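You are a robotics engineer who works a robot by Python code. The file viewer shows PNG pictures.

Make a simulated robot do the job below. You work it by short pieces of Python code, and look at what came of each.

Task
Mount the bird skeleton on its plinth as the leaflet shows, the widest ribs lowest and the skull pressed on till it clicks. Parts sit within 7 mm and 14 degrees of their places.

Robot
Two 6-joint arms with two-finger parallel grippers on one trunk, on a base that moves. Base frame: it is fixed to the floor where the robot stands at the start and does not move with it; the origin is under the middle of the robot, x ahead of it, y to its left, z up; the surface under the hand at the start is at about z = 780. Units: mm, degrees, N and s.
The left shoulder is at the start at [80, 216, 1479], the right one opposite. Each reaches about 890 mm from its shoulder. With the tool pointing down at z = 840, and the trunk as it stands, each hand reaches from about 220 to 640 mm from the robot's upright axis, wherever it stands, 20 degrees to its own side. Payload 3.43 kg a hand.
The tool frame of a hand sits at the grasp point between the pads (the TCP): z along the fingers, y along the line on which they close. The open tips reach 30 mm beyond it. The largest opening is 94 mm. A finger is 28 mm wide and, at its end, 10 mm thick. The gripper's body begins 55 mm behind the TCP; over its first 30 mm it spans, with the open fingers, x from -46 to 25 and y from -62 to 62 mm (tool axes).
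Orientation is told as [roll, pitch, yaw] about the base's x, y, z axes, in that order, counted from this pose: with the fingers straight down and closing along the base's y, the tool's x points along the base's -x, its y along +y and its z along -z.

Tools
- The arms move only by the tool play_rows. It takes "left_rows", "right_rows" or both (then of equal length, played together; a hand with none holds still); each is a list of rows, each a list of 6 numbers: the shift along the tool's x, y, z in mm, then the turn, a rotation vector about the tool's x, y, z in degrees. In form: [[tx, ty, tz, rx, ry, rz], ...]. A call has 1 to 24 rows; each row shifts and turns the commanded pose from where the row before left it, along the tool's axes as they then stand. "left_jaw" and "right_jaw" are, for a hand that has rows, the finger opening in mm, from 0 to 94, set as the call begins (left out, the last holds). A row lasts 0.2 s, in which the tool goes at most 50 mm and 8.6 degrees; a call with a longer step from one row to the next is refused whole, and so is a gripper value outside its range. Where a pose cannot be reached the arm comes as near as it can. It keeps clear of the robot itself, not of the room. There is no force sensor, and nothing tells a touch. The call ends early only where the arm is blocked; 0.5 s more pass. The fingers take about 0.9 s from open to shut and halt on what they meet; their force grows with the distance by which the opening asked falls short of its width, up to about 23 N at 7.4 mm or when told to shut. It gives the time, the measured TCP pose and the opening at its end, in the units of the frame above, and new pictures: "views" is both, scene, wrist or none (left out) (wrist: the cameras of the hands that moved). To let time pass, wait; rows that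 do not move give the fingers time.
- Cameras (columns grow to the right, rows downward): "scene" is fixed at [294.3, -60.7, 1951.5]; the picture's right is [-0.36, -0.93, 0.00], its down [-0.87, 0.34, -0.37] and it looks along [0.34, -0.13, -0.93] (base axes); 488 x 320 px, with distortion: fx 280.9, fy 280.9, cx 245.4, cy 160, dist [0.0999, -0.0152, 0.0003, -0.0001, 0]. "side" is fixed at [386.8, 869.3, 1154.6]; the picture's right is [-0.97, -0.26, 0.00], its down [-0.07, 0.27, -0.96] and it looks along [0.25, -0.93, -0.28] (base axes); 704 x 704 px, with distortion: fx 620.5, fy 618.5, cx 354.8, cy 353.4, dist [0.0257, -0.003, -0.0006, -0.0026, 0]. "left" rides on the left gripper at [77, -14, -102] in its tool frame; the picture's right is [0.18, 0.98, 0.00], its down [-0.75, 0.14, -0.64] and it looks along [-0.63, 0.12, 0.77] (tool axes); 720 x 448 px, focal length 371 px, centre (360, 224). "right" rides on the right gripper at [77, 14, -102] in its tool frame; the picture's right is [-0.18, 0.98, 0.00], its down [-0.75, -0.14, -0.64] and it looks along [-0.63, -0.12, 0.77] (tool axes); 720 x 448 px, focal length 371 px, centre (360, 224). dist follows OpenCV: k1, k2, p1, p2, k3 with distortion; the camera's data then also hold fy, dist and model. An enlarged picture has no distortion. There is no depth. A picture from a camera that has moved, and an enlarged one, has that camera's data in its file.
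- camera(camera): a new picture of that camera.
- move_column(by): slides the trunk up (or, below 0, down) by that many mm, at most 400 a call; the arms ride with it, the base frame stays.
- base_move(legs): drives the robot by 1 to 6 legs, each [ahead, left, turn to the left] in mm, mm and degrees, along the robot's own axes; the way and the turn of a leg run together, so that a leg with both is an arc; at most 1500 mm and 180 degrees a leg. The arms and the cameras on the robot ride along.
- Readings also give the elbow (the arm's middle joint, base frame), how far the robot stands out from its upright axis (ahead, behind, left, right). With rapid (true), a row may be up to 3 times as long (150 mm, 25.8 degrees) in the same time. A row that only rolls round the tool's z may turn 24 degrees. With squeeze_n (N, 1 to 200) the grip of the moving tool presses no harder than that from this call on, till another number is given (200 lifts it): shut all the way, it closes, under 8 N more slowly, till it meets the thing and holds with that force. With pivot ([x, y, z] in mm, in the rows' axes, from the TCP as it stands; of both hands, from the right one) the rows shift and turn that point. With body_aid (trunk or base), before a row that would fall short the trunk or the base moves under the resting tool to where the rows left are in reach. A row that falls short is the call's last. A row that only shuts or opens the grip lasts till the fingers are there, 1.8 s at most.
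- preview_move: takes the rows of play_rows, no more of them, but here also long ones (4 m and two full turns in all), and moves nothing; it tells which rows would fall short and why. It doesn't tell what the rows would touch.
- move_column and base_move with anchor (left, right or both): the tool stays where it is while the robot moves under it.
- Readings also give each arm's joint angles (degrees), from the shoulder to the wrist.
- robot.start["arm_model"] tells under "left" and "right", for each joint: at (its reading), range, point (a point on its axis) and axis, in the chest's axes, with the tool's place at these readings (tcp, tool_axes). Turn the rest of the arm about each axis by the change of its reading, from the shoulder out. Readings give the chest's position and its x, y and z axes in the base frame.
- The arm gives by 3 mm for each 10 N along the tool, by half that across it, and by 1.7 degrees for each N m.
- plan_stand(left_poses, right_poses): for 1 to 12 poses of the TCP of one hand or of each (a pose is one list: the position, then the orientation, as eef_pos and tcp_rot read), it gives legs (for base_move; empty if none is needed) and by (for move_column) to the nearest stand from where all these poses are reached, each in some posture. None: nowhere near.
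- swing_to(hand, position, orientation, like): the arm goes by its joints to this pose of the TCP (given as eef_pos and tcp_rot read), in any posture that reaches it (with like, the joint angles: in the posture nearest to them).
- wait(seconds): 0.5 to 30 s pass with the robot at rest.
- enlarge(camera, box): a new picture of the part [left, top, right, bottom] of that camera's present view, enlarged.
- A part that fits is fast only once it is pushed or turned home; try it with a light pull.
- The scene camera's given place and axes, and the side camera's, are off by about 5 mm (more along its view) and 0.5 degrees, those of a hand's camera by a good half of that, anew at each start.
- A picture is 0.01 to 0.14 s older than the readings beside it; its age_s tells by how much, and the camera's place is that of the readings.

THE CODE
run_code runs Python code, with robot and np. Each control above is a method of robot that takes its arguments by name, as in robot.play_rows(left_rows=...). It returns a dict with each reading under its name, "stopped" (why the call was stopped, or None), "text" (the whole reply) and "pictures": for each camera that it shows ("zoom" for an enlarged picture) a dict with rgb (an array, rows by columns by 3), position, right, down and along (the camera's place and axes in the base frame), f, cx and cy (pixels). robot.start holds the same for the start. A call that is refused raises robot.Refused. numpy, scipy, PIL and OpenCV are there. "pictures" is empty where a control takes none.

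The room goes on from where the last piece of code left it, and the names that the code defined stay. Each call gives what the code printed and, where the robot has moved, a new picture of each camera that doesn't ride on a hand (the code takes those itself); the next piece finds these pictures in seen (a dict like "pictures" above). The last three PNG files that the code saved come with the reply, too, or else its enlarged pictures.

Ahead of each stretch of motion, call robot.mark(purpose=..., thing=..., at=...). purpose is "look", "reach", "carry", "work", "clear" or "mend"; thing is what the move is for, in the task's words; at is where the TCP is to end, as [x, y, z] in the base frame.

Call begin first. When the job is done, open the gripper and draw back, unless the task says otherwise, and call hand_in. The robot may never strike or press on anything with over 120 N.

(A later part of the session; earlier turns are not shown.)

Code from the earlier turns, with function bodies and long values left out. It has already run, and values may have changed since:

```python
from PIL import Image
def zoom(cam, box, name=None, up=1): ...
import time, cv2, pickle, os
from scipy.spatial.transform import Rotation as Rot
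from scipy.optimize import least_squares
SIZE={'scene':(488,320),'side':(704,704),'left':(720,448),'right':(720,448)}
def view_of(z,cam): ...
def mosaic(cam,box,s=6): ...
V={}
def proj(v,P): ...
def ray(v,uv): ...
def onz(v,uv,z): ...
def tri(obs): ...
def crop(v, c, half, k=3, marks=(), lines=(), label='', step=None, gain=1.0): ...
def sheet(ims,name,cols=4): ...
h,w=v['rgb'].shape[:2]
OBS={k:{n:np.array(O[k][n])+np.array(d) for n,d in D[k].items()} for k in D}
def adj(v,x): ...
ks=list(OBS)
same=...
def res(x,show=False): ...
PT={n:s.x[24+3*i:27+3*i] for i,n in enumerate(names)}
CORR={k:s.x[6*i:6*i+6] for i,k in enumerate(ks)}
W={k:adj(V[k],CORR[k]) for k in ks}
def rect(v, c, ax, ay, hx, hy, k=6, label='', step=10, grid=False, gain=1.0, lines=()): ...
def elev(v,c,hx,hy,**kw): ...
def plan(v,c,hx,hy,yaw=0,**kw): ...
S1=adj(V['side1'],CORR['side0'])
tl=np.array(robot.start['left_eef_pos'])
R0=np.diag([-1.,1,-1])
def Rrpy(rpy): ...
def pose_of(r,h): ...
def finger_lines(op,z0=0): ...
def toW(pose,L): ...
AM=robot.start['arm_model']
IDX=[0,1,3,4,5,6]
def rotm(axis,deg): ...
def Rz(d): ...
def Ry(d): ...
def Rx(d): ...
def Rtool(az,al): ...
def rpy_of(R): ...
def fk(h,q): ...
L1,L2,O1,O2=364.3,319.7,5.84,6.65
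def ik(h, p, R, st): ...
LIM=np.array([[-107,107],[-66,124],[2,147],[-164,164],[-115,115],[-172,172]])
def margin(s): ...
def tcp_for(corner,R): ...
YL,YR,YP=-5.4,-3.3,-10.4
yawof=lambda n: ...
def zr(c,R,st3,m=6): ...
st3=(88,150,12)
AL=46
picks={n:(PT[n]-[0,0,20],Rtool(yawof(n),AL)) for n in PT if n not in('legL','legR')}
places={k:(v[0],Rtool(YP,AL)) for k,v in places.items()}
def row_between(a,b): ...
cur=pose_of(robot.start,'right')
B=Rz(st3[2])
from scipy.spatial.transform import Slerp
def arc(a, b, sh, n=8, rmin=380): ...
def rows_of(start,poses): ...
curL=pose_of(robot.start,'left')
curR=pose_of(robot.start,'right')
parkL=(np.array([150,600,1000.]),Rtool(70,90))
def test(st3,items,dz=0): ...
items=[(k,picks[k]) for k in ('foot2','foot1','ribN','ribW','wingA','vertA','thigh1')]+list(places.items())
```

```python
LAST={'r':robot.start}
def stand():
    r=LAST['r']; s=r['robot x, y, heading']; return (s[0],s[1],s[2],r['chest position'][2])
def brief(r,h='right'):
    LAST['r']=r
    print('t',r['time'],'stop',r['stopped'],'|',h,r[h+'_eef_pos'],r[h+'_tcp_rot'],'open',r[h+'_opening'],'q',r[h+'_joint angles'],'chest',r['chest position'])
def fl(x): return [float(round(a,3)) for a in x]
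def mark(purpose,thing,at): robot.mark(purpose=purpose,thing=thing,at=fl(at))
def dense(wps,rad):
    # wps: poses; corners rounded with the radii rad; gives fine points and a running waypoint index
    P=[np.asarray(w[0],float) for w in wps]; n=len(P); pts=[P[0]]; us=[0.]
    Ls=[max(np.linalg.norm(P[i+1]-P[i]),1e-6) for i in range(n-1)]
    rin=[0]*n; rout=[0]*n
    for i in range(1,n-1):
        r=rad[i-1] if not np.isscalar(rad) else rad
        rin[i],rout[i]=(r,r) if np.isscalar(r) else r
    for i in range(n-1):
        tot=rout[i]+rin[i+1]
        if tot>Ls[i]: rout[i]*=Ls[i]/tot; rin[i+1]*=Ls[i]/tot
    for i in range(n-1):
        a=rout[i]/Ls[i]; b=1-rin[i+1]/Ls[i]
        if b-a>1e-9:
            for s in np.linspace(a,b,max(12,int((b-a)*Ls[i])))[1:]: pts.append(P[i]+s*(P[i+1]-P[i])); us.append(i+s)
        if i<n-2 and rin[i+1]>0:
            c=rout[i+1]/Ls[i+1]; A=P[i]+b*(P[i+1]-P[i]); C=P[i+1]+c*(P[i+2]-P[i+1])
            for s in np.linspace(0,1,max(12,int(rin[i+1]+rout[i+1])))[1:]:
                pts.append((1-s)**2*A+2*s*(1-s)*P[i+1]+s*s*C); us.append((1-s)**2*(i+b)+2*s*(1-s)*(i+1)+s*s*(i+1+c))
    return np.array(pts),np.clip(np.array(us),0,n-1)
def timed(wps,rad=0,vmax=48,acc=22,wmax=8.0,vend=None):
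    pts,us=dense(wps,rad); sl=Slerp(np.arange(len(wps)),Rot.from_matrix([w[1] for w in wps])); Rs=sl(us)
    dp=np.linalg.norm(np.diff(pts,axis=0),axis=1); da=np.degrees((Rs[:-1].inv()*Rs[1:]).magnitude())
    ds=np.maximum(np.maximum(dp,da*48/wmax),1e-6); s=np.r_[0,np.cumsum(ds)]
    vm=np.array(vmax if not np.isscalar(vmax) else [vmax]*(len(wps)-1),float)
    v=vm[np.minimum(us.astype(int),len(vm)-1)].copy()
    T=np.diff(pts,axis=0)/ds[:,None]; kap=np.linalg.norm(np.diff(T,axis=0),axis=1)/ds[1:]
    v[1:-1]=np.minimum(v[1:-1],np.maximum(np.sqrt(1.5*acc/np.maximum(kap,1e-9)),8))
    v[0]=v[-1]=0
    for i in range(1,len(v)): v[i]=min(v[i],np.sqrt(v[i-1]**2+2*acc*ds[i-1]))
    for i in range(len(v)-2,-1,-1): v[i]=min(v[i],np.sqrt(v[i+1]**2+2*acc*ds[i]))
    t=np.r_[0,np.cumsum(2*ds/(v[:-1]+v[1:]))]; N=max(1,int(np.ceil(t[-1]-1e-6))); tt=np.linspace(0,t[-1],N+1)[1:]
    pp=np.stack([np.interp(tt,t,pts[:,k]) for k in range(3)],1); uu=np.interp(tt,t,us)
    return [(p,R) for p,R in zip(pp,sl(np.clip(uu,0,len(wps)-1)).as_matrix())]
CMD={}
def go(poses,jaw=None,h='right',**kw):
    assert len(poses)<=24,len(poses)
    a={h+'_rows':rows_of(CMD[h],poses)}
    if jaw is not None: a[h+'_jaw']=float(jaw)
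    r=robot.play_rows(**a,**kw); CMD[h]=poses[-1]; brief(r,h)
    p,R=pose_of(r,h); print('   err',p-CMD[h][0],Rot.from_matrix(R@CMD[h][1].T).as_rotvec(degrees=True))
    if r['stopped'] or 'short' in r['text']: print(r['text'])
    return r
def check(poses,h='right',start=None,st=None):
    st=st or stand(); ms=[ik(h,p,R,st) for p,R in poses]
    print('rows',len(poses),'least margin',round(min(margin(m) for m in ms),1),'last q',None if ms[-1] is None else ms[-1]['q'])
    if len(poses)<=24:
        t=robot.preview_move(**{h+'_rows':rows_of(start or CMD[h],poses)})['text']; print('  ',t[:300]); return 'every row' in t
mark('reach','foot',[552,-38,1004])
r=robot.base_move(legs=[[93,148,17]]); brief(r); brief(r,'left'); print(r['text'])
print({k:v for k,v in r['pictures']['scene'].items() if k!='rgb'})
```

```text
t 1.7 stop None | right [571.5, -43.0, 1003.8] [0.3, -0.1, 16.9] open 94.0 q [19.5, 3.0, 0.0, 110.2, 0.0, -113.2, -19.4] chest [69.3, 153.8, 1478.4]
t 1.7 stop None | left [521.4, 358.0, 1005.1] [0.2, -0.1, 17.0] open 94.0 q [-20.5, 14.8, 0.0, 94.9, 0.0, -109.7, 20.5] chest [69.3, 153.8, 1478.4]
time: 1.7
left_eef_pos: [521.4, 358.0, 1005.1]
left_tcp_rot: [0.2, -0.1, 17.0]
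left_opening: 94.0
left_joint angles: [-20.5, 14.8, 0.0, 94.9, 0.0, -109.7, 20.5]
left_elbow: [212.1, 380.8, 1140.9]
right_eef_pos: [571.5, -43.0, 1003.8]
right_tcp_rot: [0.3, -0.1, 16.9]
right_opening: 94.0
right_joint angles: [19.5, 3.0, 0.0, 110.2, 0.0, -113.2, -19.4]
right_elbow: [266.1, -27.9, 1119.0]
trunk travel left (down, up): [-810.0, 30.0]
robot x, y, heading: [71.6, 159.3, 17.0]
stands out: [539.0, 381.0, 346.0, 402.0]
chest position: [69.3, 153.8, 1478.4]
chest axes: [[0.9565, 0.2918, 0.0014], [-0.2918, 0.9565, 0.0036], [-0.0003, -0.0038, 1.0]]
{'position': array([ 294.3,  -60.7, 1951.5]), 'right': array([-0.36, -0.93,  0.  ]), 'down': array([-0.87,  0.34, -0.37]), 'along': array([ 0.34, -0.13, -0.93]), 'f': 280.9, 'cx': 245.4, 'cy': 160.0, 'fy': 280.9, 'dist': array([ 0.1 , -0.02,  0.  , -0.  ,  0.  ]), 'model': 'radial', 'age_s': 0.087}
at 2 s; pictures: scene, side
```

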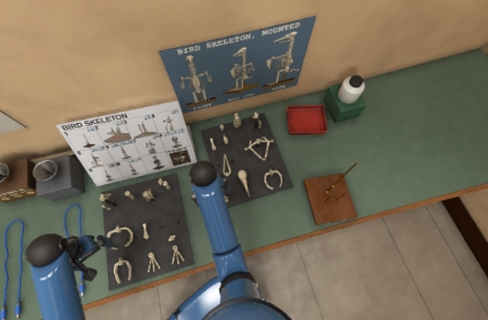

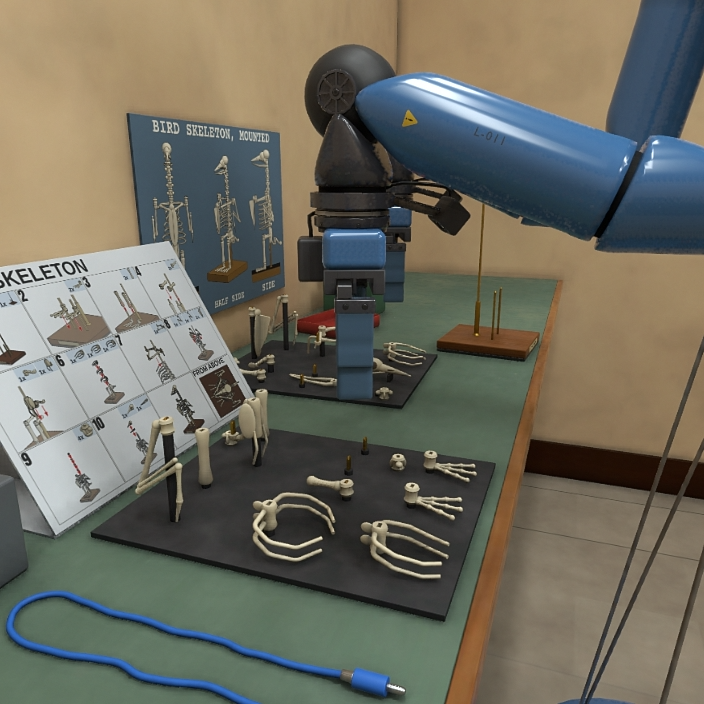

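```python
def nominal(cam):
    r=robot.camera(camera=cam); LAST['r']=r if 'right_eef_pos' in r else LAST['r']
    return view_of(r['pictures'][cam],cam),r
def snap(v,P,s=6):
    # enlarged picture of camera v['cam'] centred on the point P (v: any view with the camera's present pose)
    cam=v['cam']; Wd,H=SIZE[cam]; q=(np.asarray(P,float)-v['p'])@v['R'].T; x,y=q[0]/q[2],q[1]/q[2]
    if cam in('scene','side'):
        s0=robot.start['pictures'][cam]; k=s0['dist']; r2=x*x+y*y; g=1+k[0]*r2+k[1]*r2*r2
        u=s0['cx']+s0['f']*(x*g+2*k[2]*x*y+k[3]*(r2+2*x*x)); w=s0['cy']+s0['fy']*(y*g+k[2]*(r2+2*y*y)+2*k[3]*x*y)
    else: u=360+371.3*x; w=224+371.3*y
    tw,th=int(Wd/s),int(H/s); l=int(np.clip(u-tw/2,0,Wd-tw)); t=int(np.clip(w-th/2,0,H-th))
    return view_of(zoom(cam,[l,t,l+tw,t+th]),cam)
def rect_arr(v,c,ax,ay,hx,hy,k):
    xs=-hx+(np.arange(int(2*hx*k))+.5)/k; ys=hy-(np.arange(int(2*hy*k))+.5)/k
    G=np.asarray(c,float)+xs[None,:,None]*np.asarray(ax,float)+ys[:,None,None]*np.asarray(ay,float)
    uv=(proj(v,G)-0.5).astype(np.float32)
    return cv2.remap(v['rgb'],uv[...,0],uv[...,1],cv2.INTER_LINEAR),xs,ys
def find_bore(v,P,rng=7,k=16):
    # the bore's rectangle in the level plane through P: centre, yaw of its short axis, size, score
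    im,xs,ys=rect_arr(v,P,[0,-1,0],[1,0,0],rng+7,rng+7,k); g=im[...,2].astype(np.float32)
    g=np.log(g+8); best=None; n=int(13*k); u=(np.arange(n)+.5)/k-6.5; X,Y=np.meshgrid(u,-u); disk=(X**2+Y**2<6.3**2)
    for a in range(-90,90,10):
        c,s=np.cos(np.radians(a)),np.sin(np.radians(a)); ins=(np.abs(X*c+Y*s)<3.8)&(np.abs(-X*s+Y*c)<2.05)
        T=np.where(ins,-1/ins.sum(),np.where(disk,1/(disk&~ins).sum(),0)).astype(np.float32)
        m=cv2.matchTemplate(g,T,cv2.TM_CCORR); _,mx,_,loc=cv2.minMaxLoc(m)
        if best is None or mx>best[0]: best=(mx,a,loc)
    _,a,loc=best; sub=g[loc[1]:loc[1]+n,loc[0]:loc[0]+n]; x0=xs[loc[0]]-.5/k+6.5; y0=ys[loc[1]]+.5/k-6.5
    lin=np.exp(sub); face=np.median(lin[disk&(X**2+Y**2>5**2)]); 
    c,s=np.cos(np.radians(a)),np.sin(np.radians(a)); inner=lin[(np.abs(X*c+Y*s)<3)&(np.abs(-X*s+Y*c)<1.5)]
    lo=np.percentile(inner,80); M=np.clip((face-lin)/(face-lo),0,1)
    def f(p):
        c,s=np.cos(np.radians(p[2])),np.sin(np.radians(p[2])); A=(X-p[0])*c+(Y-p[1])*s; Bq=-(X-p[0])*s+(Y-p[1])*c
        m=1/(1+np.exp(np.clip((np.abs(A)-p[3]/2)/.12,-30,30)))/(1+np.exp(np.clip((np.abs(Bq)-p[4]/2)/.12,-30,30)))
        return (m-M)[disk&(X**2+Y**2<5.6**2)][::3]
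    s_=least_squares(f,[0,0,a,7.6,4.1],x_scale=[.1,.1,1,.1,.1]); p=s_.x
    Q=np.asarray(P,float)+(x0+p[0])*np.array([0,-1,0])+(y0+p[1])*np.array([1,0,0])
    return Q,p[2],p[3:5],float(np.sqrt(np.mean(s_.fun**2)))
def inview(v,P,m=15):
    uv=proj(v,P); h,w=v['rgb'].shape[:2]
    return m<uv[0]<w-m and m<uv[1]<h-m and (np.asarray(P)-v['p'])@v['R'][2]>0
vr,r=nominal('right'); print(r['text'])
ps=pose_of(LAST['r'],'right'); print((vr['p']-ps[0])@ps[1])
Image.fromarray(vr['rgb']).save('a.png')
vl,r=nominal('left'); Image.fromarray(vl['rgb']).save('b.png')
ps=pose_of(LAST['r'],'left'); print((vl['p']-ps[0])@ps[1])
for k in ('scene0','left0','right0'):
    for n in OBS[k]:
        if n in PT:
            Q,a,sz,e=find_bore(W[k],PT[n],rng=2); print(k,n,Q-PT[n],round(a,1),sz,round(e,2))
```

```text
taken
[  77.96   14.77 -103.46]
[  76.22  -15.92 -101.89]
scene0 wingA [ 0.06 -0.02  0.  ] -4.5 [7.53 4.08] 0.06
scene0 shin1 [-0.09  0.07  0.  ] -5.2 [7.49 3.85] 0.06
scene0 pelvis [ 0.01 -0.06  0.  ] -5.2 [7.48 3.84] 0.05
scene0 vertB [-0.19 -0.02  0.  ] 78.6 [7.35 3.87] 0.06
scene0 shin2 [-0.04 -0.    0.  ] -5.2 [7.48 3.85] 0.06
scene0 ribW [-0.15  0.09  0.  ] -5.0 [7.39 3.91] 0.05
scene0 thigh1 [-0.14  0.06  0.  ] -5.6 [7.66 4.14] 0.05
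scene0 ribN [-0.17  0.14  0.  ] -5.8 [7.39 3.8 ] 0.05
scene0 foot1 [-0.14 -0.01  0.  ] -5.7 [7.57 4.05] 0.06
scene0 thigh2 [-0.18 -0.02  0.  ] -2.7 [7.48 4.03] 0.07
scene0 vertD [-0.12  0.16  0.  ] 77.4 [7.4  3.89] 0.07
scene0 tail [ 0.13 -0.1   0.  ] -2.6 [7.42 3.96] 0.07
scene0 breast [-0.03 -0.08  0.  ] -2.5 [7.4  4.16] 0.07
scene0 wingB [ 0.02 -0.09  0.  ] -4.3 [7.43 3.93] 0.06
scene0 shoulder [ 0.   -0.06  0.  ] -3.0 [7.33 4.08] 0.07
scene0 jaw [-0.14  0.12  0.  ] -12.3 [7.59 3.86] 0.08
scene0 ribM [-0.09 -0.01  0.  ] -3.1 [7.37 3.96] 0.06
scene0 vertC [-0.17  0.12  0.  ] -76.9 [7.4  3.87] 0.06
scene0 legR [-40.79 622.61   0.  ] 3.7 [1253.89    6.31] 0.4
left0 foot2 [0.01 0.03 0.  ] -5.3 [7.52 4.02] 0.07
left0 foot1 [0.01 0.04 0.  ] -5.3 [7.45 3.98] 0.06
left0 vertA [ 0.02 -0.    0.  ] 17.4 [7.57 4.02] 0.06
left0 ribN [-0.01  0.05  0.  ] -5.5 [7.41 3.97] 0.06
left0 thigh1 [0.02 0.01 0.  ] -5.4 [7.48 3.91] 0.06
left0 ribW [0.02 0.01 0.  ] -5.0 [7.46 4.11] 0.05
left0 vertB [0.04 0.02 0.  ] 78.4 [7.45 3.99] 0.04
left0 vertC [0.07 0.02 0.  ] -76.9 [7.57 4.01] 0.06
right0 legR [-1.43  3.72  0.  ] 6.2 [9.77 5.38] 0.25
right0 legL [-615.76 1182.11    0.  ] 27.5 [2666.13    5.91] 0.27
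right0 ribM [ 0.05 -0.03  0.  ] -3.0 [7.48 4.08] 0.03
right0 vertC [0.06 0.01 0.  ] -76.7 [7.45 3.99] 0.04
at 2 s; pictures: a.png, b.png
```

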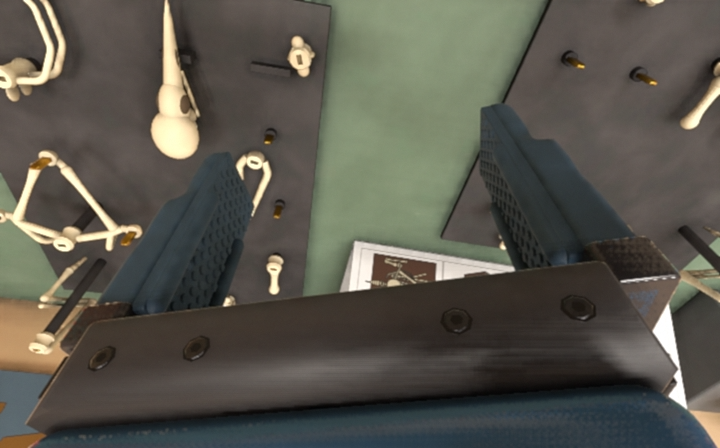

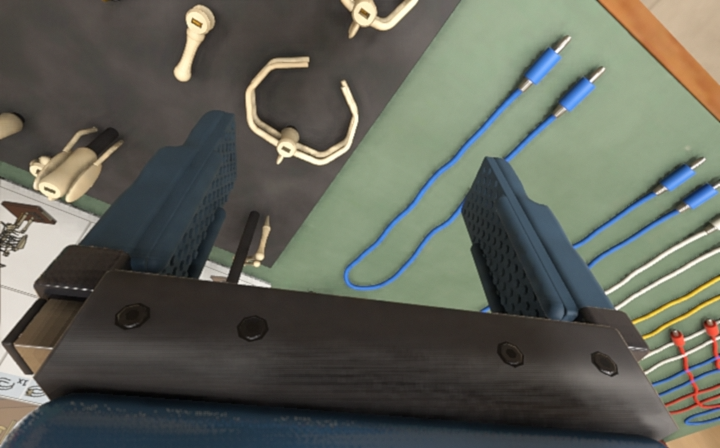

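```python
def nrm(v,uv): return np.array([(uv[0]-v['cx'])/v['f'],(uv[1]-v['cy'])/v['f']])
SHOTS=[]   # each: cam, given p and R, obs {name: normalised xy}
for k in ks:
    sh=dict(cam=V[k]['cam'],p=V[k]['p'],R=V[k]['R'],obs={},tag=k)
    for n,uv in OBS[k].items():
        if k!='side0' and n not in('legL','legR','main','thigh1','thigh2','tail','breast','wingA','wingB'): uv=proj(W[k],find_bore(W[k],PT[n],rng=2)[0])
        sh['obs'][n]=nrm(V[k],uv)
    SHOTS.append(sh)
CAL={'scene':np.zeros(6),'side':np.zeros(6),'left':np.zeros(6),'right':np.zeros(6)}
def cadj(v,x):
    # correction in the camera's own axes
    w=dict(v); w['p']=v['p']+x[:3]@v['R']; w['R']=Rot.from_rotvec(np.radians(x[3:6])).as_matrix().T@v['R']; return w
def cal(v): return cadj(v,CAL[v['cam']])
for k in ks:
    c=V[k]['cam']; CAL[c]=np.r_[V[k]['R']@CORR[k][:3],V[k]['R']@CORR[k][3:]]
    assert np.abs(cal(V[k])['R']-W[k]['R']).max()<1e-4
def shoot(v,names,tag,show=None):
    sh=dict(cam=v['cam'],p=v['p'],R=v['R'],obs={},tag=tag); ims=[]
    for n in names:
        z=snap(cal(v),PT[n]); w=cal(z); Q,a,sz,e=find_bore(w,PT[n],rng=5)
        ok=e<0.13 and abs(sz[0]-7.5)<.4 and abs(sz[1]-4)<.4
        print(tag,n,Q-PT[n],round(a,1),sz,round(e,2),'' if ok else 'REJECTED')
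        if ok: sh['obs'][n]=nrm(w,proj(w,Q))
        V[tag+n]=z; ims.append(crop(w,proj(w,PT[n]),120,k=1.2,marks=[proj(w,Q)],label=n))
    if show: sheet(ims,show,5)
    SHOTS.append(sh); return sh
shoot(vr,['vertC','jaw','thigh2','shoulder','ribM','wingB'],'r1','a.png')
shoot(vl,['thigh1','ribW','ribN','pelvis'],'l1','b.png')
SCN=view_of(robot.start['pictures']['scene'],'scene'); SID=view_of(robot.start['pictures']['side'],'side')
sh=shoot(SCN,['foot2','vertA'],'sc1'); SHOTS.pop(); SHOTS[0]['obs'].update(sh['obs'])
V['scpl']=snap(cal(SCN),[440,-495,950]); w=cal(V['scpl'])
crop(w,(244,160),(244,160),k=3,marks=[proj(w,PT['legL']),proj(w,PT['legR'])]).save('c.png')
```

```text
r1 vertC [-0.62 -1.11  0.  ] -77.1 [7.61 4.05] 0.07 
r1 jaw [-0.65 -1.23  0.  ] -12.8 [7.62 3.92] 0.04 
r1 thigh2 [-0.72 -1.47  0.  ] -2.6 [7.44 4.  ] 0.07 
r1 shoulder [-1.24 -1.06  0.  ] -3.2 [7.47 4.11] 0.04 
code20:31: RuntimeWarning: divide by zero encountered in divide
  lo=np.percentile(inner,80); M=np.clip((face-lin)/(face-lo),0,1)
code20:31: RuntimeWarning: invalid value encountered in divide
  lo=np.percentile(inner,80); M=np.clip((face-lin)/(face-lo),0,1)
Traceback (most recent call last):
  File "code21", line 28, in <module>
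    shoot(vr,['vertC','jaw','thigh2','shoulder','ribM','wingB'],'r1','a.png')
    ~~~~~^^^^^^^^^^^^^^^^^^^^^^^^^^^^^^^^^^^^^^^^^^^^^^^^^^^^^^^^^^^^^^^^^^^^
  File "code21", line 21, in shoot
    z=snap(cal(v),PT[n]); w=cal(z); Q,a,sz,e=find_bore(w,PT[n],rng=5)
                                             ~~~~~~~~~^^^^^^^^^^^^^^^
  File "code20", line 36, in find_bore
    s_=least_squares(f,[0,0,a,7.6,4.1],x_scale=[.1,.1,1,.1,.1]); p=s_.x
ValueError: Residuals are not finite in the initial point.
at 2 s; pictures: 197_zoom.png, 198_zoom.png, 199_zoom.png
```

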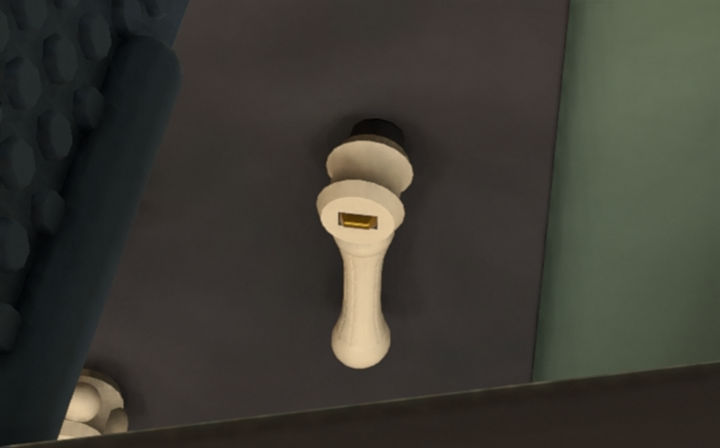

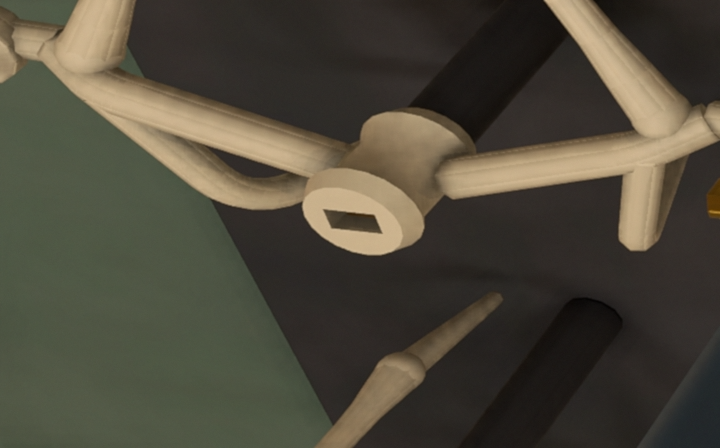

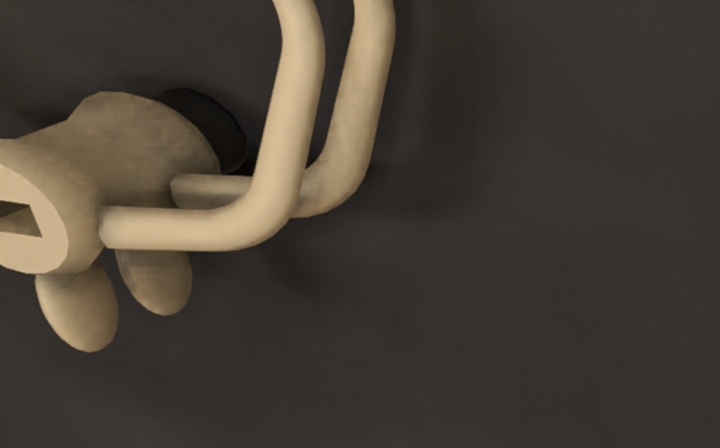

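```python
_fb=find_bore
def find_bore(v,P,rng=7,k=16):
    try:
        with np.errstate(all='ignore'): return _fb(v,P,rng,k)
    except Exception as ex: return np.asarray(P,float),0,np.zeros(2),9.
shoot(vr,['vertC','jaw','thigh2','shoulder'],'r1')
shoot(vl,['thigh1','ribW','ribN','pelvis'],'l1')
SCN=view_of(robot.start['pictures']['scene'],'scene'); SID=view_of(robot.start['pictures']['side'],'side')
sh=shoot(SCN,['foot2','vertA'],'sc1'); SHOTS.pop(); SHOTS[0]['obs'].update(sh['obs'])
V['scpl']=snap(cal(SCN),[440,-495,950]); w=cal(V['scpl'])
crop(w,(244,160),(244,160),k=2.5,marks=[proj(w,PT['legL']),proj(w,PT['legR'])]).save('c.png')
V['right1']=mosaic('right',[0,0,330,300]); w=cal(V['right1']); h_,w_=w['rgb'].shape[:2]
crop(w,(w_/2,h_/2),(w_/2,h_/2),k=.55,step=100,gain=1.3).save('b.png')
```

```text
r1 vertC [-0.62 -1.11  0.  ] -77.1 [7.61 4.05] 0.07 
r1 jaw [-0.65 -1.23  0.  ] -12.8 [7.62 3.92] 0.04 
r1 thigh2 [-0.72 -1.47  0.  ] -2.7 [7.44 3.99] 0.07 
r1 shoulder [-1.24 -1.06  0.  ] -3.2 [7.47 4.12] 0.04 
l1 thigh1 [ 2.1  -2.47  0.  ] -5.2 [7.54 3.98] 0.07 
l1 ribW [ 1.95 -2.5   0.  ] -5.2 [7.55 4.09] 0.06 
l1 ribN [ 1.99 -2.59  0.  ] -5.7 [7.51 3.95] 0.07 
l1 pelvis [ 2.17 -2.56  0.  ] -5.2 [7.56 3.91] 0.06 
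sc1 foot2 [-0.1  -0.09  0.  ] -5.4 [7.63 4.1 ] 0.05 
sc1 vertA [-0.15 -0.04  0.  ] 17.7 [7.44 3.88] 0.04
at 2 s; pictures: c.png, b.png
```

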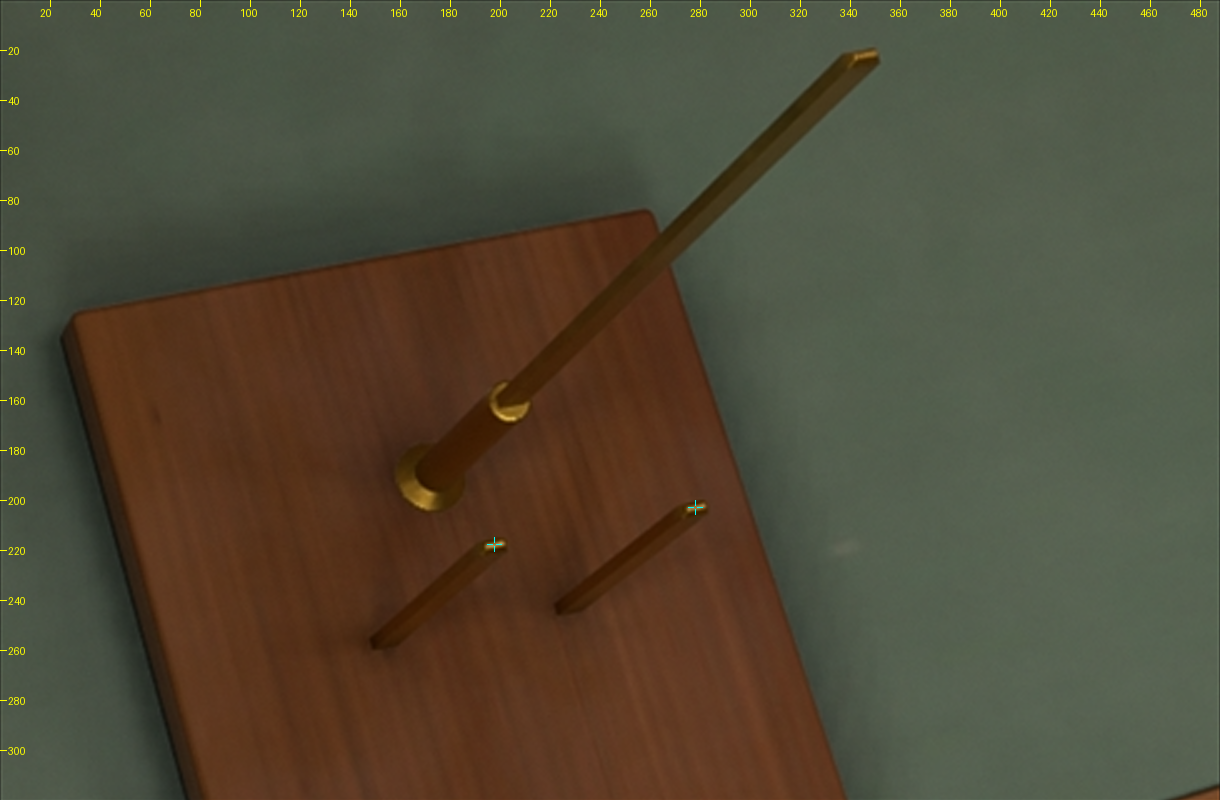

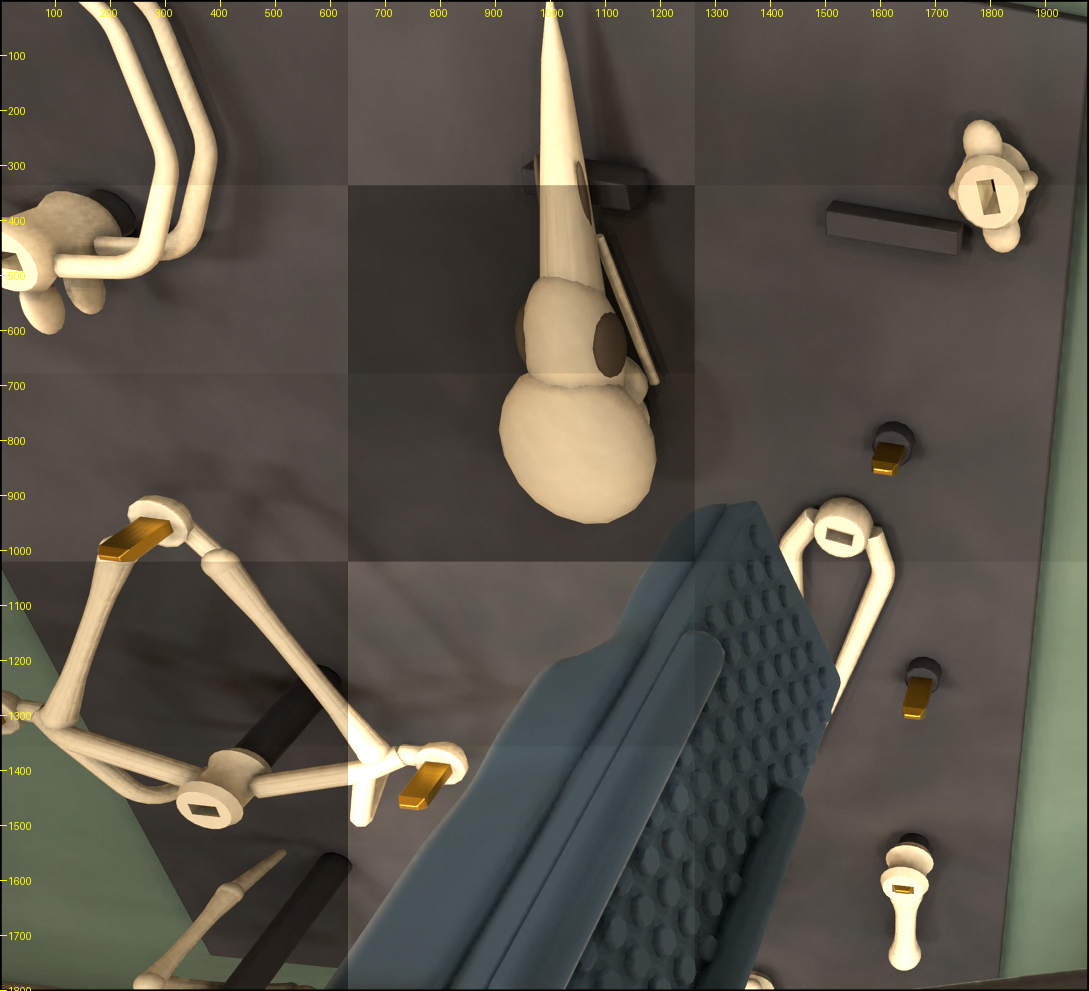

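```python
v=V['right0']
c=dict(pn=(2885,642),pf=(2882,1045),mn=(1375,912),mf=(1530,1240))
ims=[crop(v,p,70,k=2.5,marks=[p],label=n,gain=2.2) for n,p in c.items()]
v=V['left0']
c2=dict(pn=(2908,938),pf=(2762,1262),mn=(1412,680),mf=(1422,1062))
ims+=[crop(v,p,70,k=2.5,marks=[p],label=n,gain=2.2) for n,p in c2.items()]
v=V['side0']
ims+=[crop(v,p,35,k=5,marks=[p],label='side',gain=1.6) for p in ((2000,723),(2138,730),(2446,444),(2543,447))]
sheet(ims,'a.png',4)
```

```text
at 2 s; pictures: a.png
```

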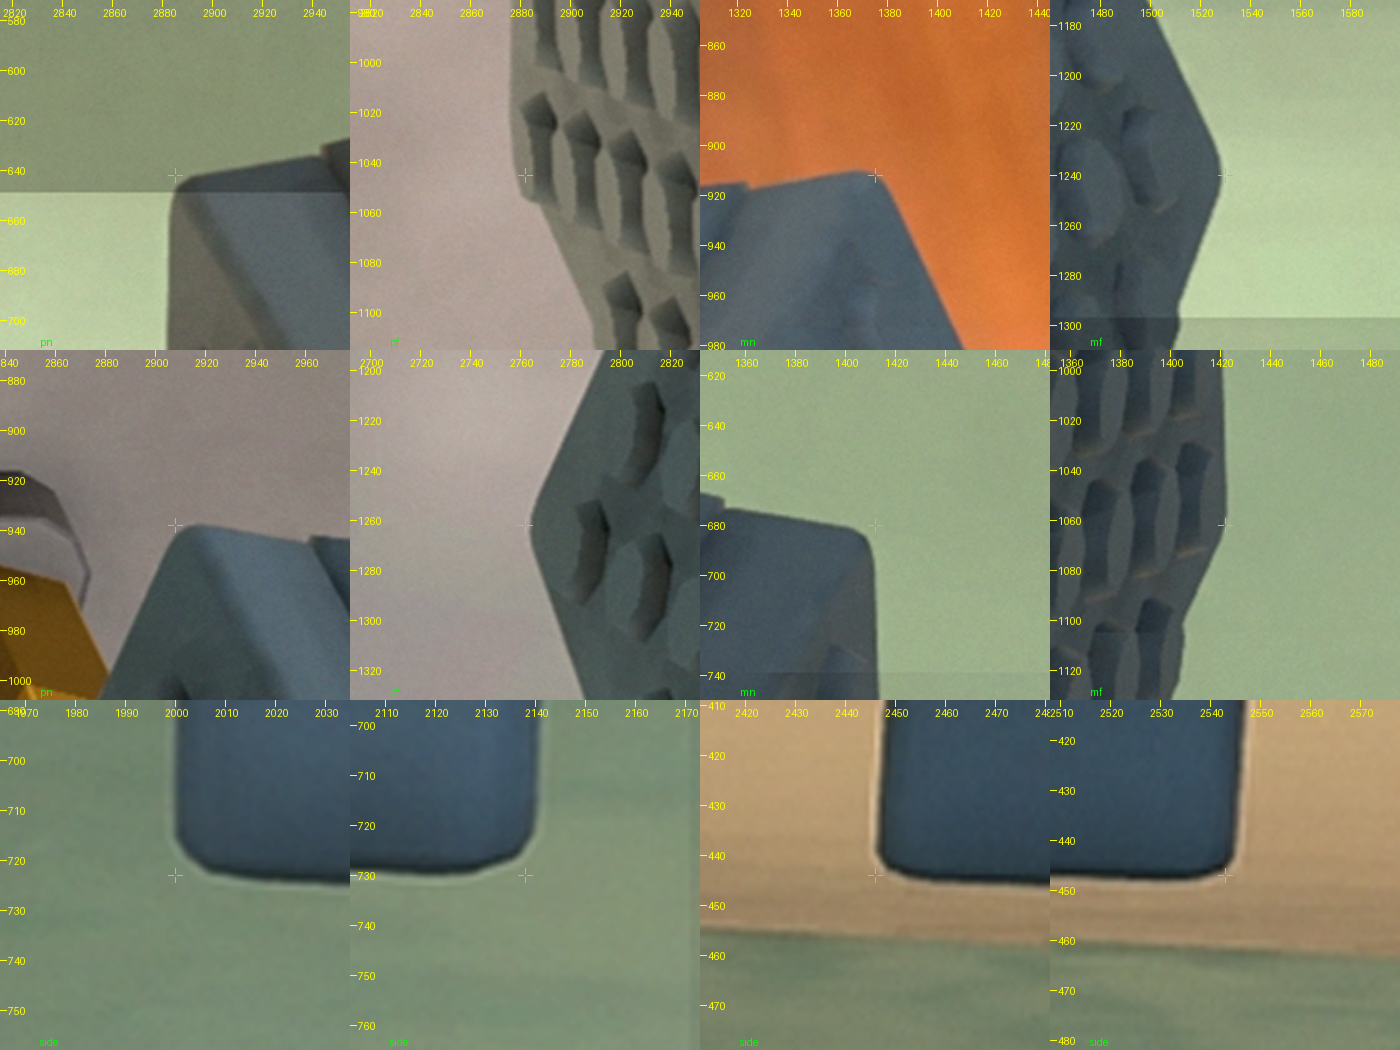

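```python
NOM={h:(np.array([77.3,s*14.,-102.3]),None) for h,s in (('left',-1),('right',1))}
for h,k in (('left','left0'),('right','right0')):
    s=1 if h=='right' else -1
    al=np.array([-0.631,-s*0.1178,0.7668]); al/=np.linalg.norm(al); ri=np.cross([0,0,1.],al); ri/=np.linalg.norm(ri)
    if ri[1]<0: ri=-ri
    NOM[h]=(NOM[h][0],np.array([ri,np.cross(al,ri),al])); print(np.round(NOM[h][1],4).tolist(), np.round(V[k]['R']@R0,4).tolist())
def tool_from_cam(v):
    m,Rm=NOM[v['cam']]; U,_,Vt=np.linalg.svd(v['R'].T@Rm); R=U@Vt; return v['p']-R@m,R
MOUNT={h:np.zeros(6) for h in NOM}
def cam_at(h,pose,x=None):
    x=MOUNT[h] if x is None else x; m,Rm=NOM[h]
    return dict(cam=h,p=pose[0]+pose[1]@(m+x[:3]),R=Rm@Rot.from_rotvec(np.radians(x[3:])).as_matrix().T@pose[1].T,f=1.,cx=0.,cy=0.)
def at_pose(v,pose):
    w=dict(v); c=cam_at(v['cam'],pose); w['p'],w['R']=c['p'],c['R']; return w
def padj(pose,x): return pose[0]+x[:3],Rot.from_rotvec(np.radians(x[3:])).as_matrix()@pose[1]
def mean_pose(ps): return np.mean([p[0] for p in ps],0),Rot.from_matrix([p[1] for p in ps]).mean().as_matrix()
for sh in SHOTS:
    if sh['cam'] in NOM:
        rd=robot.start if sh['tag'].endswith('0') else LAST['r']
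        sh['prior']=mean_pose([tool_from_cam(sh),pose_of(rd,sh['cam'])]); sh['sig']=(0.6,0.07) if sh['tag'].endswith('0') else (1.2,0.15)
SH={s['tag']:s for s in SHOTS}
SH['scene0']['obs']['legL']=nrm(V['scpl'],(198,217.8)); SH['scene0']['obs']['legR']=nrm(V['scpl'],(278.3,202.8))
SH['side0']['obs']['main']=nrm(V['side1'],proj(S1,tl+[-60.3,0,139.0]))
FING={'right':{(14,1):(2882,643),(-14,1):(2875,1048),(14,-1):(1376,908),(-14,-1):(1531,1239)},'left':{(14,1):(2909,936),(-14,1):(2761,1264),(14,-1):(1412,684),(-14,-1):(1423,1062)}}
TIES=[('side','left0',(0,55.5,30),nrm(V['side0'],(2070,727.5))),('side','right0',(0,55.5,30),nrm(V['side0'],(2495,447)))]
PT['main']=np.array([463.2,-495.4,1134.])
def bundle(verbose=True):
    nm=[n for n in PT]; hs=[s for s in SHOTS if s['cam'] in NOM]; o=25+6*len(hs)
    def un(x):
        return ({'scene':x[0:6],'side':x[6:12]},{'left':x[12:18],'right':x[18:24]},x[24],{s['tag']:padj(s['prior'],x[25+6*i:31+6*i]) for i,s in enumerate(hs)},{n:x[o+3*i:o+3*i+3] for i,n in enumerate(nm)})
    def res(x,show=False):
        C,M,g,TP,P=un(x); r=[x[0:3]/5,x[3:6]/.5,x[6:9]/5,x[9:12]/.5,x[12:15]/2.5,x[15:18]/.3,x[18:21]/2.5,x[21:24]/.3,[(g-49)/1.]]
        for i,s in enumerate(hs): r+=[x[25+6*i:28+6*i]/s['sig'][0],x[28+6*i:31+6*i]/s['sig'][1]]
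        st={c:cadj(dict(v,f=1.,cx=0.,cy=0.),C[c]) for c,v in (('scene',SCN),('side',SID))}
        for s in SHOTS:
            w=st[s['cam']] if s['cam'] in st else cam_at(s['cam'],TP[s['tag']],M[s['cam']])
            sg={'scene':.3/1686,'side':.6/3723}.get(s['cam'],1./2228)
            ns=list(s['obs']); 
            if not ns: continue
            e=(proj(w,np.array([P[n] for n in ns]))-np.array([s['obs'][n] for n in ns]))/sg; r.append(e.ravel())
            if show: [print('  big',s['tag'],n,q) for n,q in zip(ns,e) if np.abs(q).max()>2.5]
        for h in FING:
            w=cam_at(h,(np.zeros(3),np.eye(3)),M[h])
            for (a,sn),uv in FING[h].items():
                e=(proj(w,[a,sn*g,30])-nrm(V[h+'0'],uv))*2228/5; r.append(e)
                if show and np.abs(e).max()>2: print('  fing',h,a,sn,e)
        for c,tag,pt,xy in TIES:
            e=(proj(st[c],toW(TP[tag],pt))-xy)*3723/2; r.append(e)
            if show: print('  tie',tag,e)
        r.append([(P[a][2]-P[b][2])/.15 for a,b in same+[('vertA','vertD')]])
        return np.concatenate(r)
    x0=np.r_[CAL['scene'],CAL['side'],MOUNT['left'],MOUNT['right'],49,np.zeros(6*len(hs)),np.concatenate([PT[n] for n in nm])]
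    s=least_squares(res,x0,loss='soft_l1',f_scale=2); res(s.x,verbose); C,M,g,TP,P=un(s.x)
    print('cost',s.cost,'gap',g,'shift',np.mean([P[n]-PT[n] for n in nm],0)); CAL.update(C); MOUNT.update(M); PT.update(P)
    print(C,M)
    for i,q in enumerate(hs): q['pose']=TP[q['tag']]; print(q['tag'],s.x[25+6*i:31+6*i])
bundle()
for n in PT: print(n,PT[n])
```

```text
[[0.1835, 0.983, -0.0], [-0.7538, 0.1407, -0.6419], [-0.631, 0.1178, 0.7668]] [[0.1832, 0.9831, 0.0006], [-0.7543, 0.1409, -0.6412], [-0.6304, 0.1171, 0.7674]]
[[-0.1835, 0.983, -0.0], [-0.7538, -0.1407, -0.6419], [-0.631, -0.1178, 0.7668]] [[-0.1836, 0.983, 0.0005], [-0.7531, -0.1404, -0.6427], [-0.6317, -0.1184, 0.7662]]
  tie left0 [-1.42 -0.23]
  tie right0 [-1.45 -0.12]
cost 18.53213434958183 gap 47.79328490813914 shift [ 1.28  0.97 -3.11]
{'scene': array([-4.18, -3.23,  8.32, -0.27,  0.16, -0.33]), 'side': array([ 3.59,  0.47, -1.57,  0.07,  0.04,  0.05])} {'left': array([-0.94, -0.27,  3.82, -0.28,  0.05,  0.04]), 'right': array([-2.64,  1.96,  3.74,  0.27, -0.15,  0.1 ])}
left0 [ 0.31  0.03 -0.13  0.02 -0.01  0.01]
right0 [-0.26 -0.33  0.11  0.   -0.01 -0.01]
r1 [-0.01  0.24  0.12 -0.05  0.01 -0.03]
l1 [-0.34  0.79  0.24 -0.    0.05 -0.  ]
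breast [ 891.7  -248.32  893.15]
foot1 [482.09 246.14 814.09]
foot2 [473.81 156.66 814.09]
jaw [ 686.18 -128.98  798.3 ]
legL [ 429.27 -461.03  910.6 ]
legR [ 419.9  -512.17  910.6 ]
pelvis [694.38 194.39 878.6 ]
ribM [ 618.14 -303.5   824.14]
ribN [496.43 350.16 824.04]
ribW [615.76 339.09 824.13]
shin1 [729.88 263.23 861.77]
shin2 [716.6  118.93 861.78]
shoulder [ 763.49 -301.5   850.43]
tail [ 826.24 -174.8   820.  ]
thigh1 [558.49 249.   810.13]
thigh2 [ 819.8  -114.48  810.07]
vertA [514.94 159.73 805.84]
vertB [754.06 144.1  805.87]
vertC [586.43 -86.02 805.8 ]
wingA [727.13 338.93 906.69]
wingB [ 853.12 -326.7   906.72]
vertD [ 905.88 -181.53  805.84]
main [ 466.68 -493.65 1130.08]
at 2 s; pictures: none, as the robot has not moved
```

```python
SH={s['tag']:s for s in SHOTS}
CMD['right']=mean_pose([SH['r1']['pose']]); CMD['left']=SH['l1']['pose']
# the commanded orientation is level and turned with the base
CMD['right']=(CMD['right'][0],Rtool(16.97,90)); CMD['left']=(CMD['left'][0],Rtool(17.0,90))
HT=dict(foot=20.5,shin=68.3,thigh=16.5,rib=30.6,vert=18.3)
AL=46
def up(pose,dz): return (pose[0]+np.array([0,0,dz]) if np.isscalar(dz) else pose[0]+np.asarray(dz,float),pose[1])
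R=Rtool(-5.4,AL); G=(tcp_for(PT['foot2']-[0,0,20.0],R),R); H=up(G,45)
pr=timed([CMD['right'],up(H,[15,-15,70]),H],rad=70,vmax=32,acc=12)
shL=np.array([71.6,159.3,0])+Rz(17)@[79.7,215.6,0]
end=(shL+np.array([420*np.cos(np.radians(77)),420*np.sin(np.radians(77)),1005]),Rtool(17+80,90))
wl=[CMD['left']]+arc(CMD['left'],end,shL,6)
pl=timed(wl,rad=60,acc=25); print(len(pr),len(pl))
n=max(len(pr),len(pl))
pr=[CMD['right']]*(n-len(pr))+pr; pl=pl+[pl[-1]]*(n-len(pl))
print(robot.preview_move(right_rows=rows_of(CMD['right'],pr),left_rows=rows_of(CMD['left'],pl))['text']); print(G[0])
mark('reach','foot',H[0])
r=go(pr,jaw=44,left_rows=rows_of(CMD['left'],pl)); CMD['left']=pl[-1]; brief(r,'left')
vr,_=nominal('right'); Image.fromarray(vr['rgb']).save('a.png'); print(tool_from_cam(vr)[0]-H[0])
```

```text
16 15
every row is in reach
[463.09 157.67 825.4 ]
t 5.8 stop None | right [463.5, 159.9, 870.3] [0.0, -44.1, -5.6] open 43.6 q [-43.5, -17.8, 0.0, 95.4, -44.8, -64.3, 81.4] chest [71.0, 159.1, 1478.7]
   err [ 0.41  2.23 -0.1 ] [-0.01 -0.1  -0.2 ]
t 5.8 stop None | left [181.0, 801.7, 1005.0] [-0.1, -0.1, 96.8] open 94.0 q [60.0, 12.2, 0.0, 98.5, 0.0, -110.6, 19.9] chest [71.0, 159.1, 1478.7]
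[-0.41  3.    0.5 ]
at 6 s; pictures: scene, side, a.png
```

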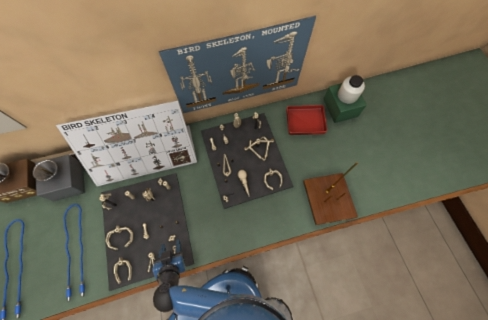

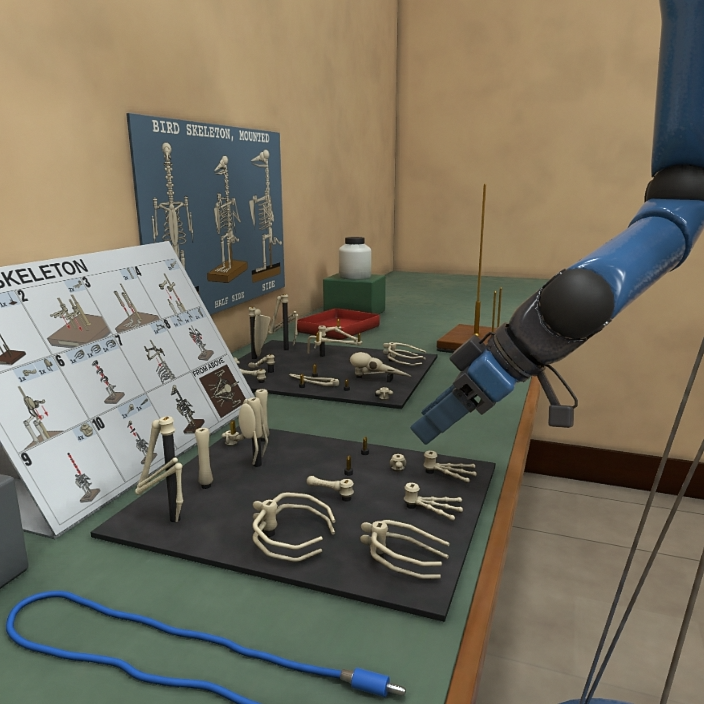

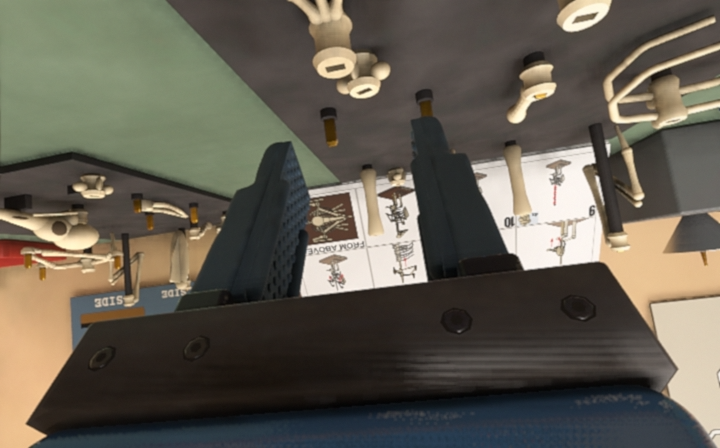

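```python
def est_pose(r,v,h='right'): return mean_pose([pose_of(r,h),tool_from_cam(v)])
def hshot(names,tag,pose,show=None,rng=5,sig=(0.6,0.08),add=True):
    sh=dict(cam='right',obs={},tag=tag,prior=pose,sig=sig); ims=[]; c=cam_at('right',pose)
    for n in names:
        z=snap(c,PT[n]); w=at_pose(z,pose); Q,a,sz,e=find_bore(w,PT[n],rng=rng)
        ok=e<0.13 and abs(sz[0]-7.5)<.4 and abs(sz[1]-4)<.4
        print(tag,n,Q-PT[n],round(a,1),sz,round(e,2),'' if ok else 'REJECTED')
        if ok: sh['obs'][n]=nrm(w,proj(w,Q))
        V[tag+n]=z; ims.append(crop(w,proj(w,PT[n]),140,k=1.1,marks=[proj(w,Q)],label=n))
    if show: sheet(ims,show,5)
    if add: SHOTS.append(sh)
    return sh
ps=est_pose(LAST['r'],vr)
hshot(['foot2','vertA','foot1','thigh1','ribW'],'r2',ps,'a.png')
V['sidetip']=snap(cal(SID),PT['main']); w=cal(V['sidetip'])
a=crop(w,proj(w,PT['main']),25,k=8,marks=[proj(w,PT['main'])])
V['sidef']=snap(cal(SID),toW(ps,[0,30,20])); w=cal(V['sidef'])
b=crop(w,proj(w,toW(ps,[0,30,15])),130,k=2.5,lines=[proj(w,toW(ps,L)) for L in finger_lines(44)],gain=1.5)
sheet([a,b],'b.png')
```

```text
r2 foot2 [0.05 0.31 0.  ] -4.9 [7.61 4.34] 0.08 
r2 vertA [-0.01  0.4   0.  ] 17.8 [7.52 3.94] 0.05 
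r2 foot1 [-0.35  0.36  0.  ] -4.6 [7.53 4.33] 0.07 
r2 thigh1 [0.66 0.65 0.  ] -1.5 [6.91 6.48] 0.23 REJECTED
r2 ribW [-1.95 -0.19  0.  ] -2.5 [7.25 4.51] 0.04 REJECTED
at 6 s; pictures: a.png, b.png
```

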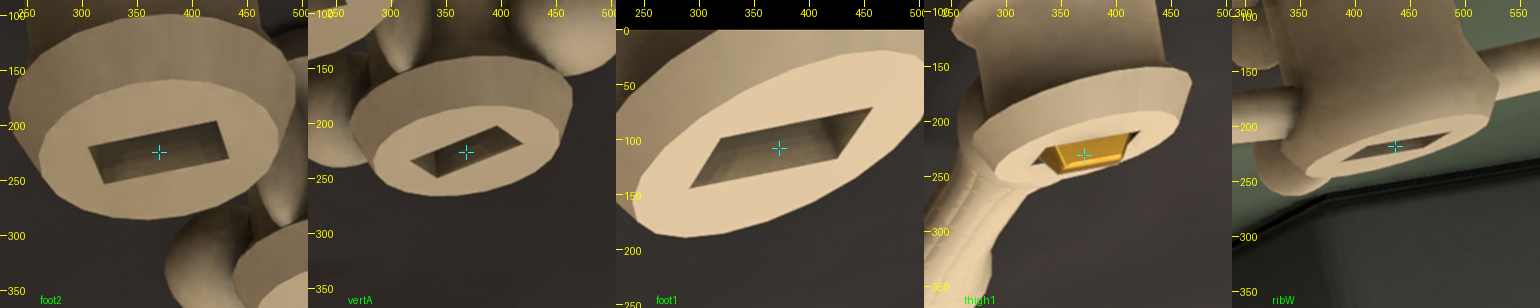

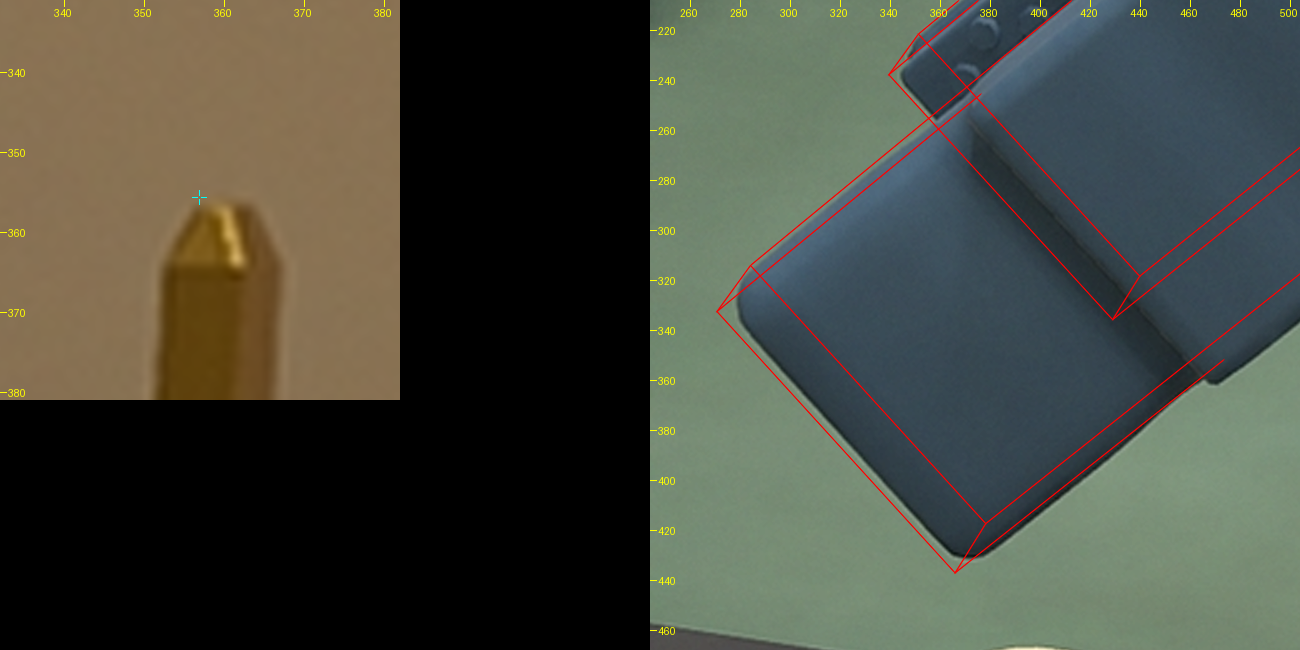

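```python
SH['side0']['obs']['main']=nrm(V['sidetip'],(360.3,356.6))
w=at_pose(V['r2ribW'],ps); SHOTS[-1]['obs']['ribW']=nrm(w,proj(w,find_bore(w,PT['ribW'],5)[0]))
bundle(); print(PT['main'],PT['legL'],PT['legR'],PT['foot2'])
CMD['right']=SHOTS[-1]['pose']; print(CMD['right'][0],rpy_of(CMD['right'][1]))
R=Rtool(-5.4,AL); G=(tcp_for(PT['foot2']-[0,0,20.0],R),R)
pr=timed([CMD['right'],up(G,22),G],rad=10,vmax=18,acc=10); check(pr)
mark('reach','foot',G[0]); r=go(pr)
vr,_=nominal('right'); ps=est_pose(r,vr); print(ps[0]-G[0])
def upright(im): return im.rotate(180)
sh=hshot(['foot2','vertA','foot1'],'r3',ps,'b.png')
w=at_pose(snap(cam_at('right',ps),PT['foot2']-[0,0,8],3),ps); upright(Image.fromarray(w['rgb'])).save('a.png')
```

```text
tie left0 [-0.93 -0.13]
  tie right0 [-1.23  0.13]
cost 15.39169815232675 gap 47.76966342160867 shift [ 0.28  0.17 -0.12]
{'scene': array([-1.08, -0.74,  7.9 , -0.14,  0.01, -0.28]), 'side': array([ 2.96,  0.43, -2.74,  0.06,  0.06,  0.02])} {'left': array([-0.86, -0.34,  3.9 , -0.3 ,  0.02,  0.03]), 'right': array([-2.61,  2.01,  3.92,  0.26, -0.19,  0.16])}
left0 [ 0.35  0.08 -0.11  0.02 -0.01  0.01]
right0 [-0.31 -0.24  0.15 -0.    0.01  0.02]
r1 [ 0.05  0.3   0.19 -0.06  0.    0.02]
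l1 [-0.25  1.08  0.42  0.01  0.06  0.  ]
r2 [ 0.01 -0.2  -0.12  0.05 -0.03 -0.04]
[ 465.6  -493.74 1130.08] [ 429.12 -460.76  910.78] [ 419.73 -511.82  910.78] [473.97 156.83 813.94]
[463.1  160.09 870.48] [  0.12 -44.12  -5.66]
rows 5 least margin 49.0 last q [-43.35 -14.63  84.07 -47.85 -58.69  87.8 ]
   every row is in reach
t 7.1 stop None | right [463.2, 157.7, 824.5] [0.0, -44.2, -5.6] open 43.6 q [-43.2, -15.3, 0.0, 84.6, -48.1, -58.5, 87.9] chest [71.0, 159.2, 1478.7]
   err [-0.05 -0.14 -0.75] [-0.02 -0.2  -0.2 ]
[0.09 0.25 0.11]
r3 foot2 [-0.02  0.62  0.  ] -5.2 [7.5 4.6] 0.05 REJECTED
r3 vertA [0.   0.64 0.  ] 17.8 [7.34 3.78] 0.1 
r3 foot1 [0.35 0.64 0.  ] -4.0 [7.51 4.72] 0.06 REJECTED
at 7 s; pictures: scene, side, b.png, a.png
```

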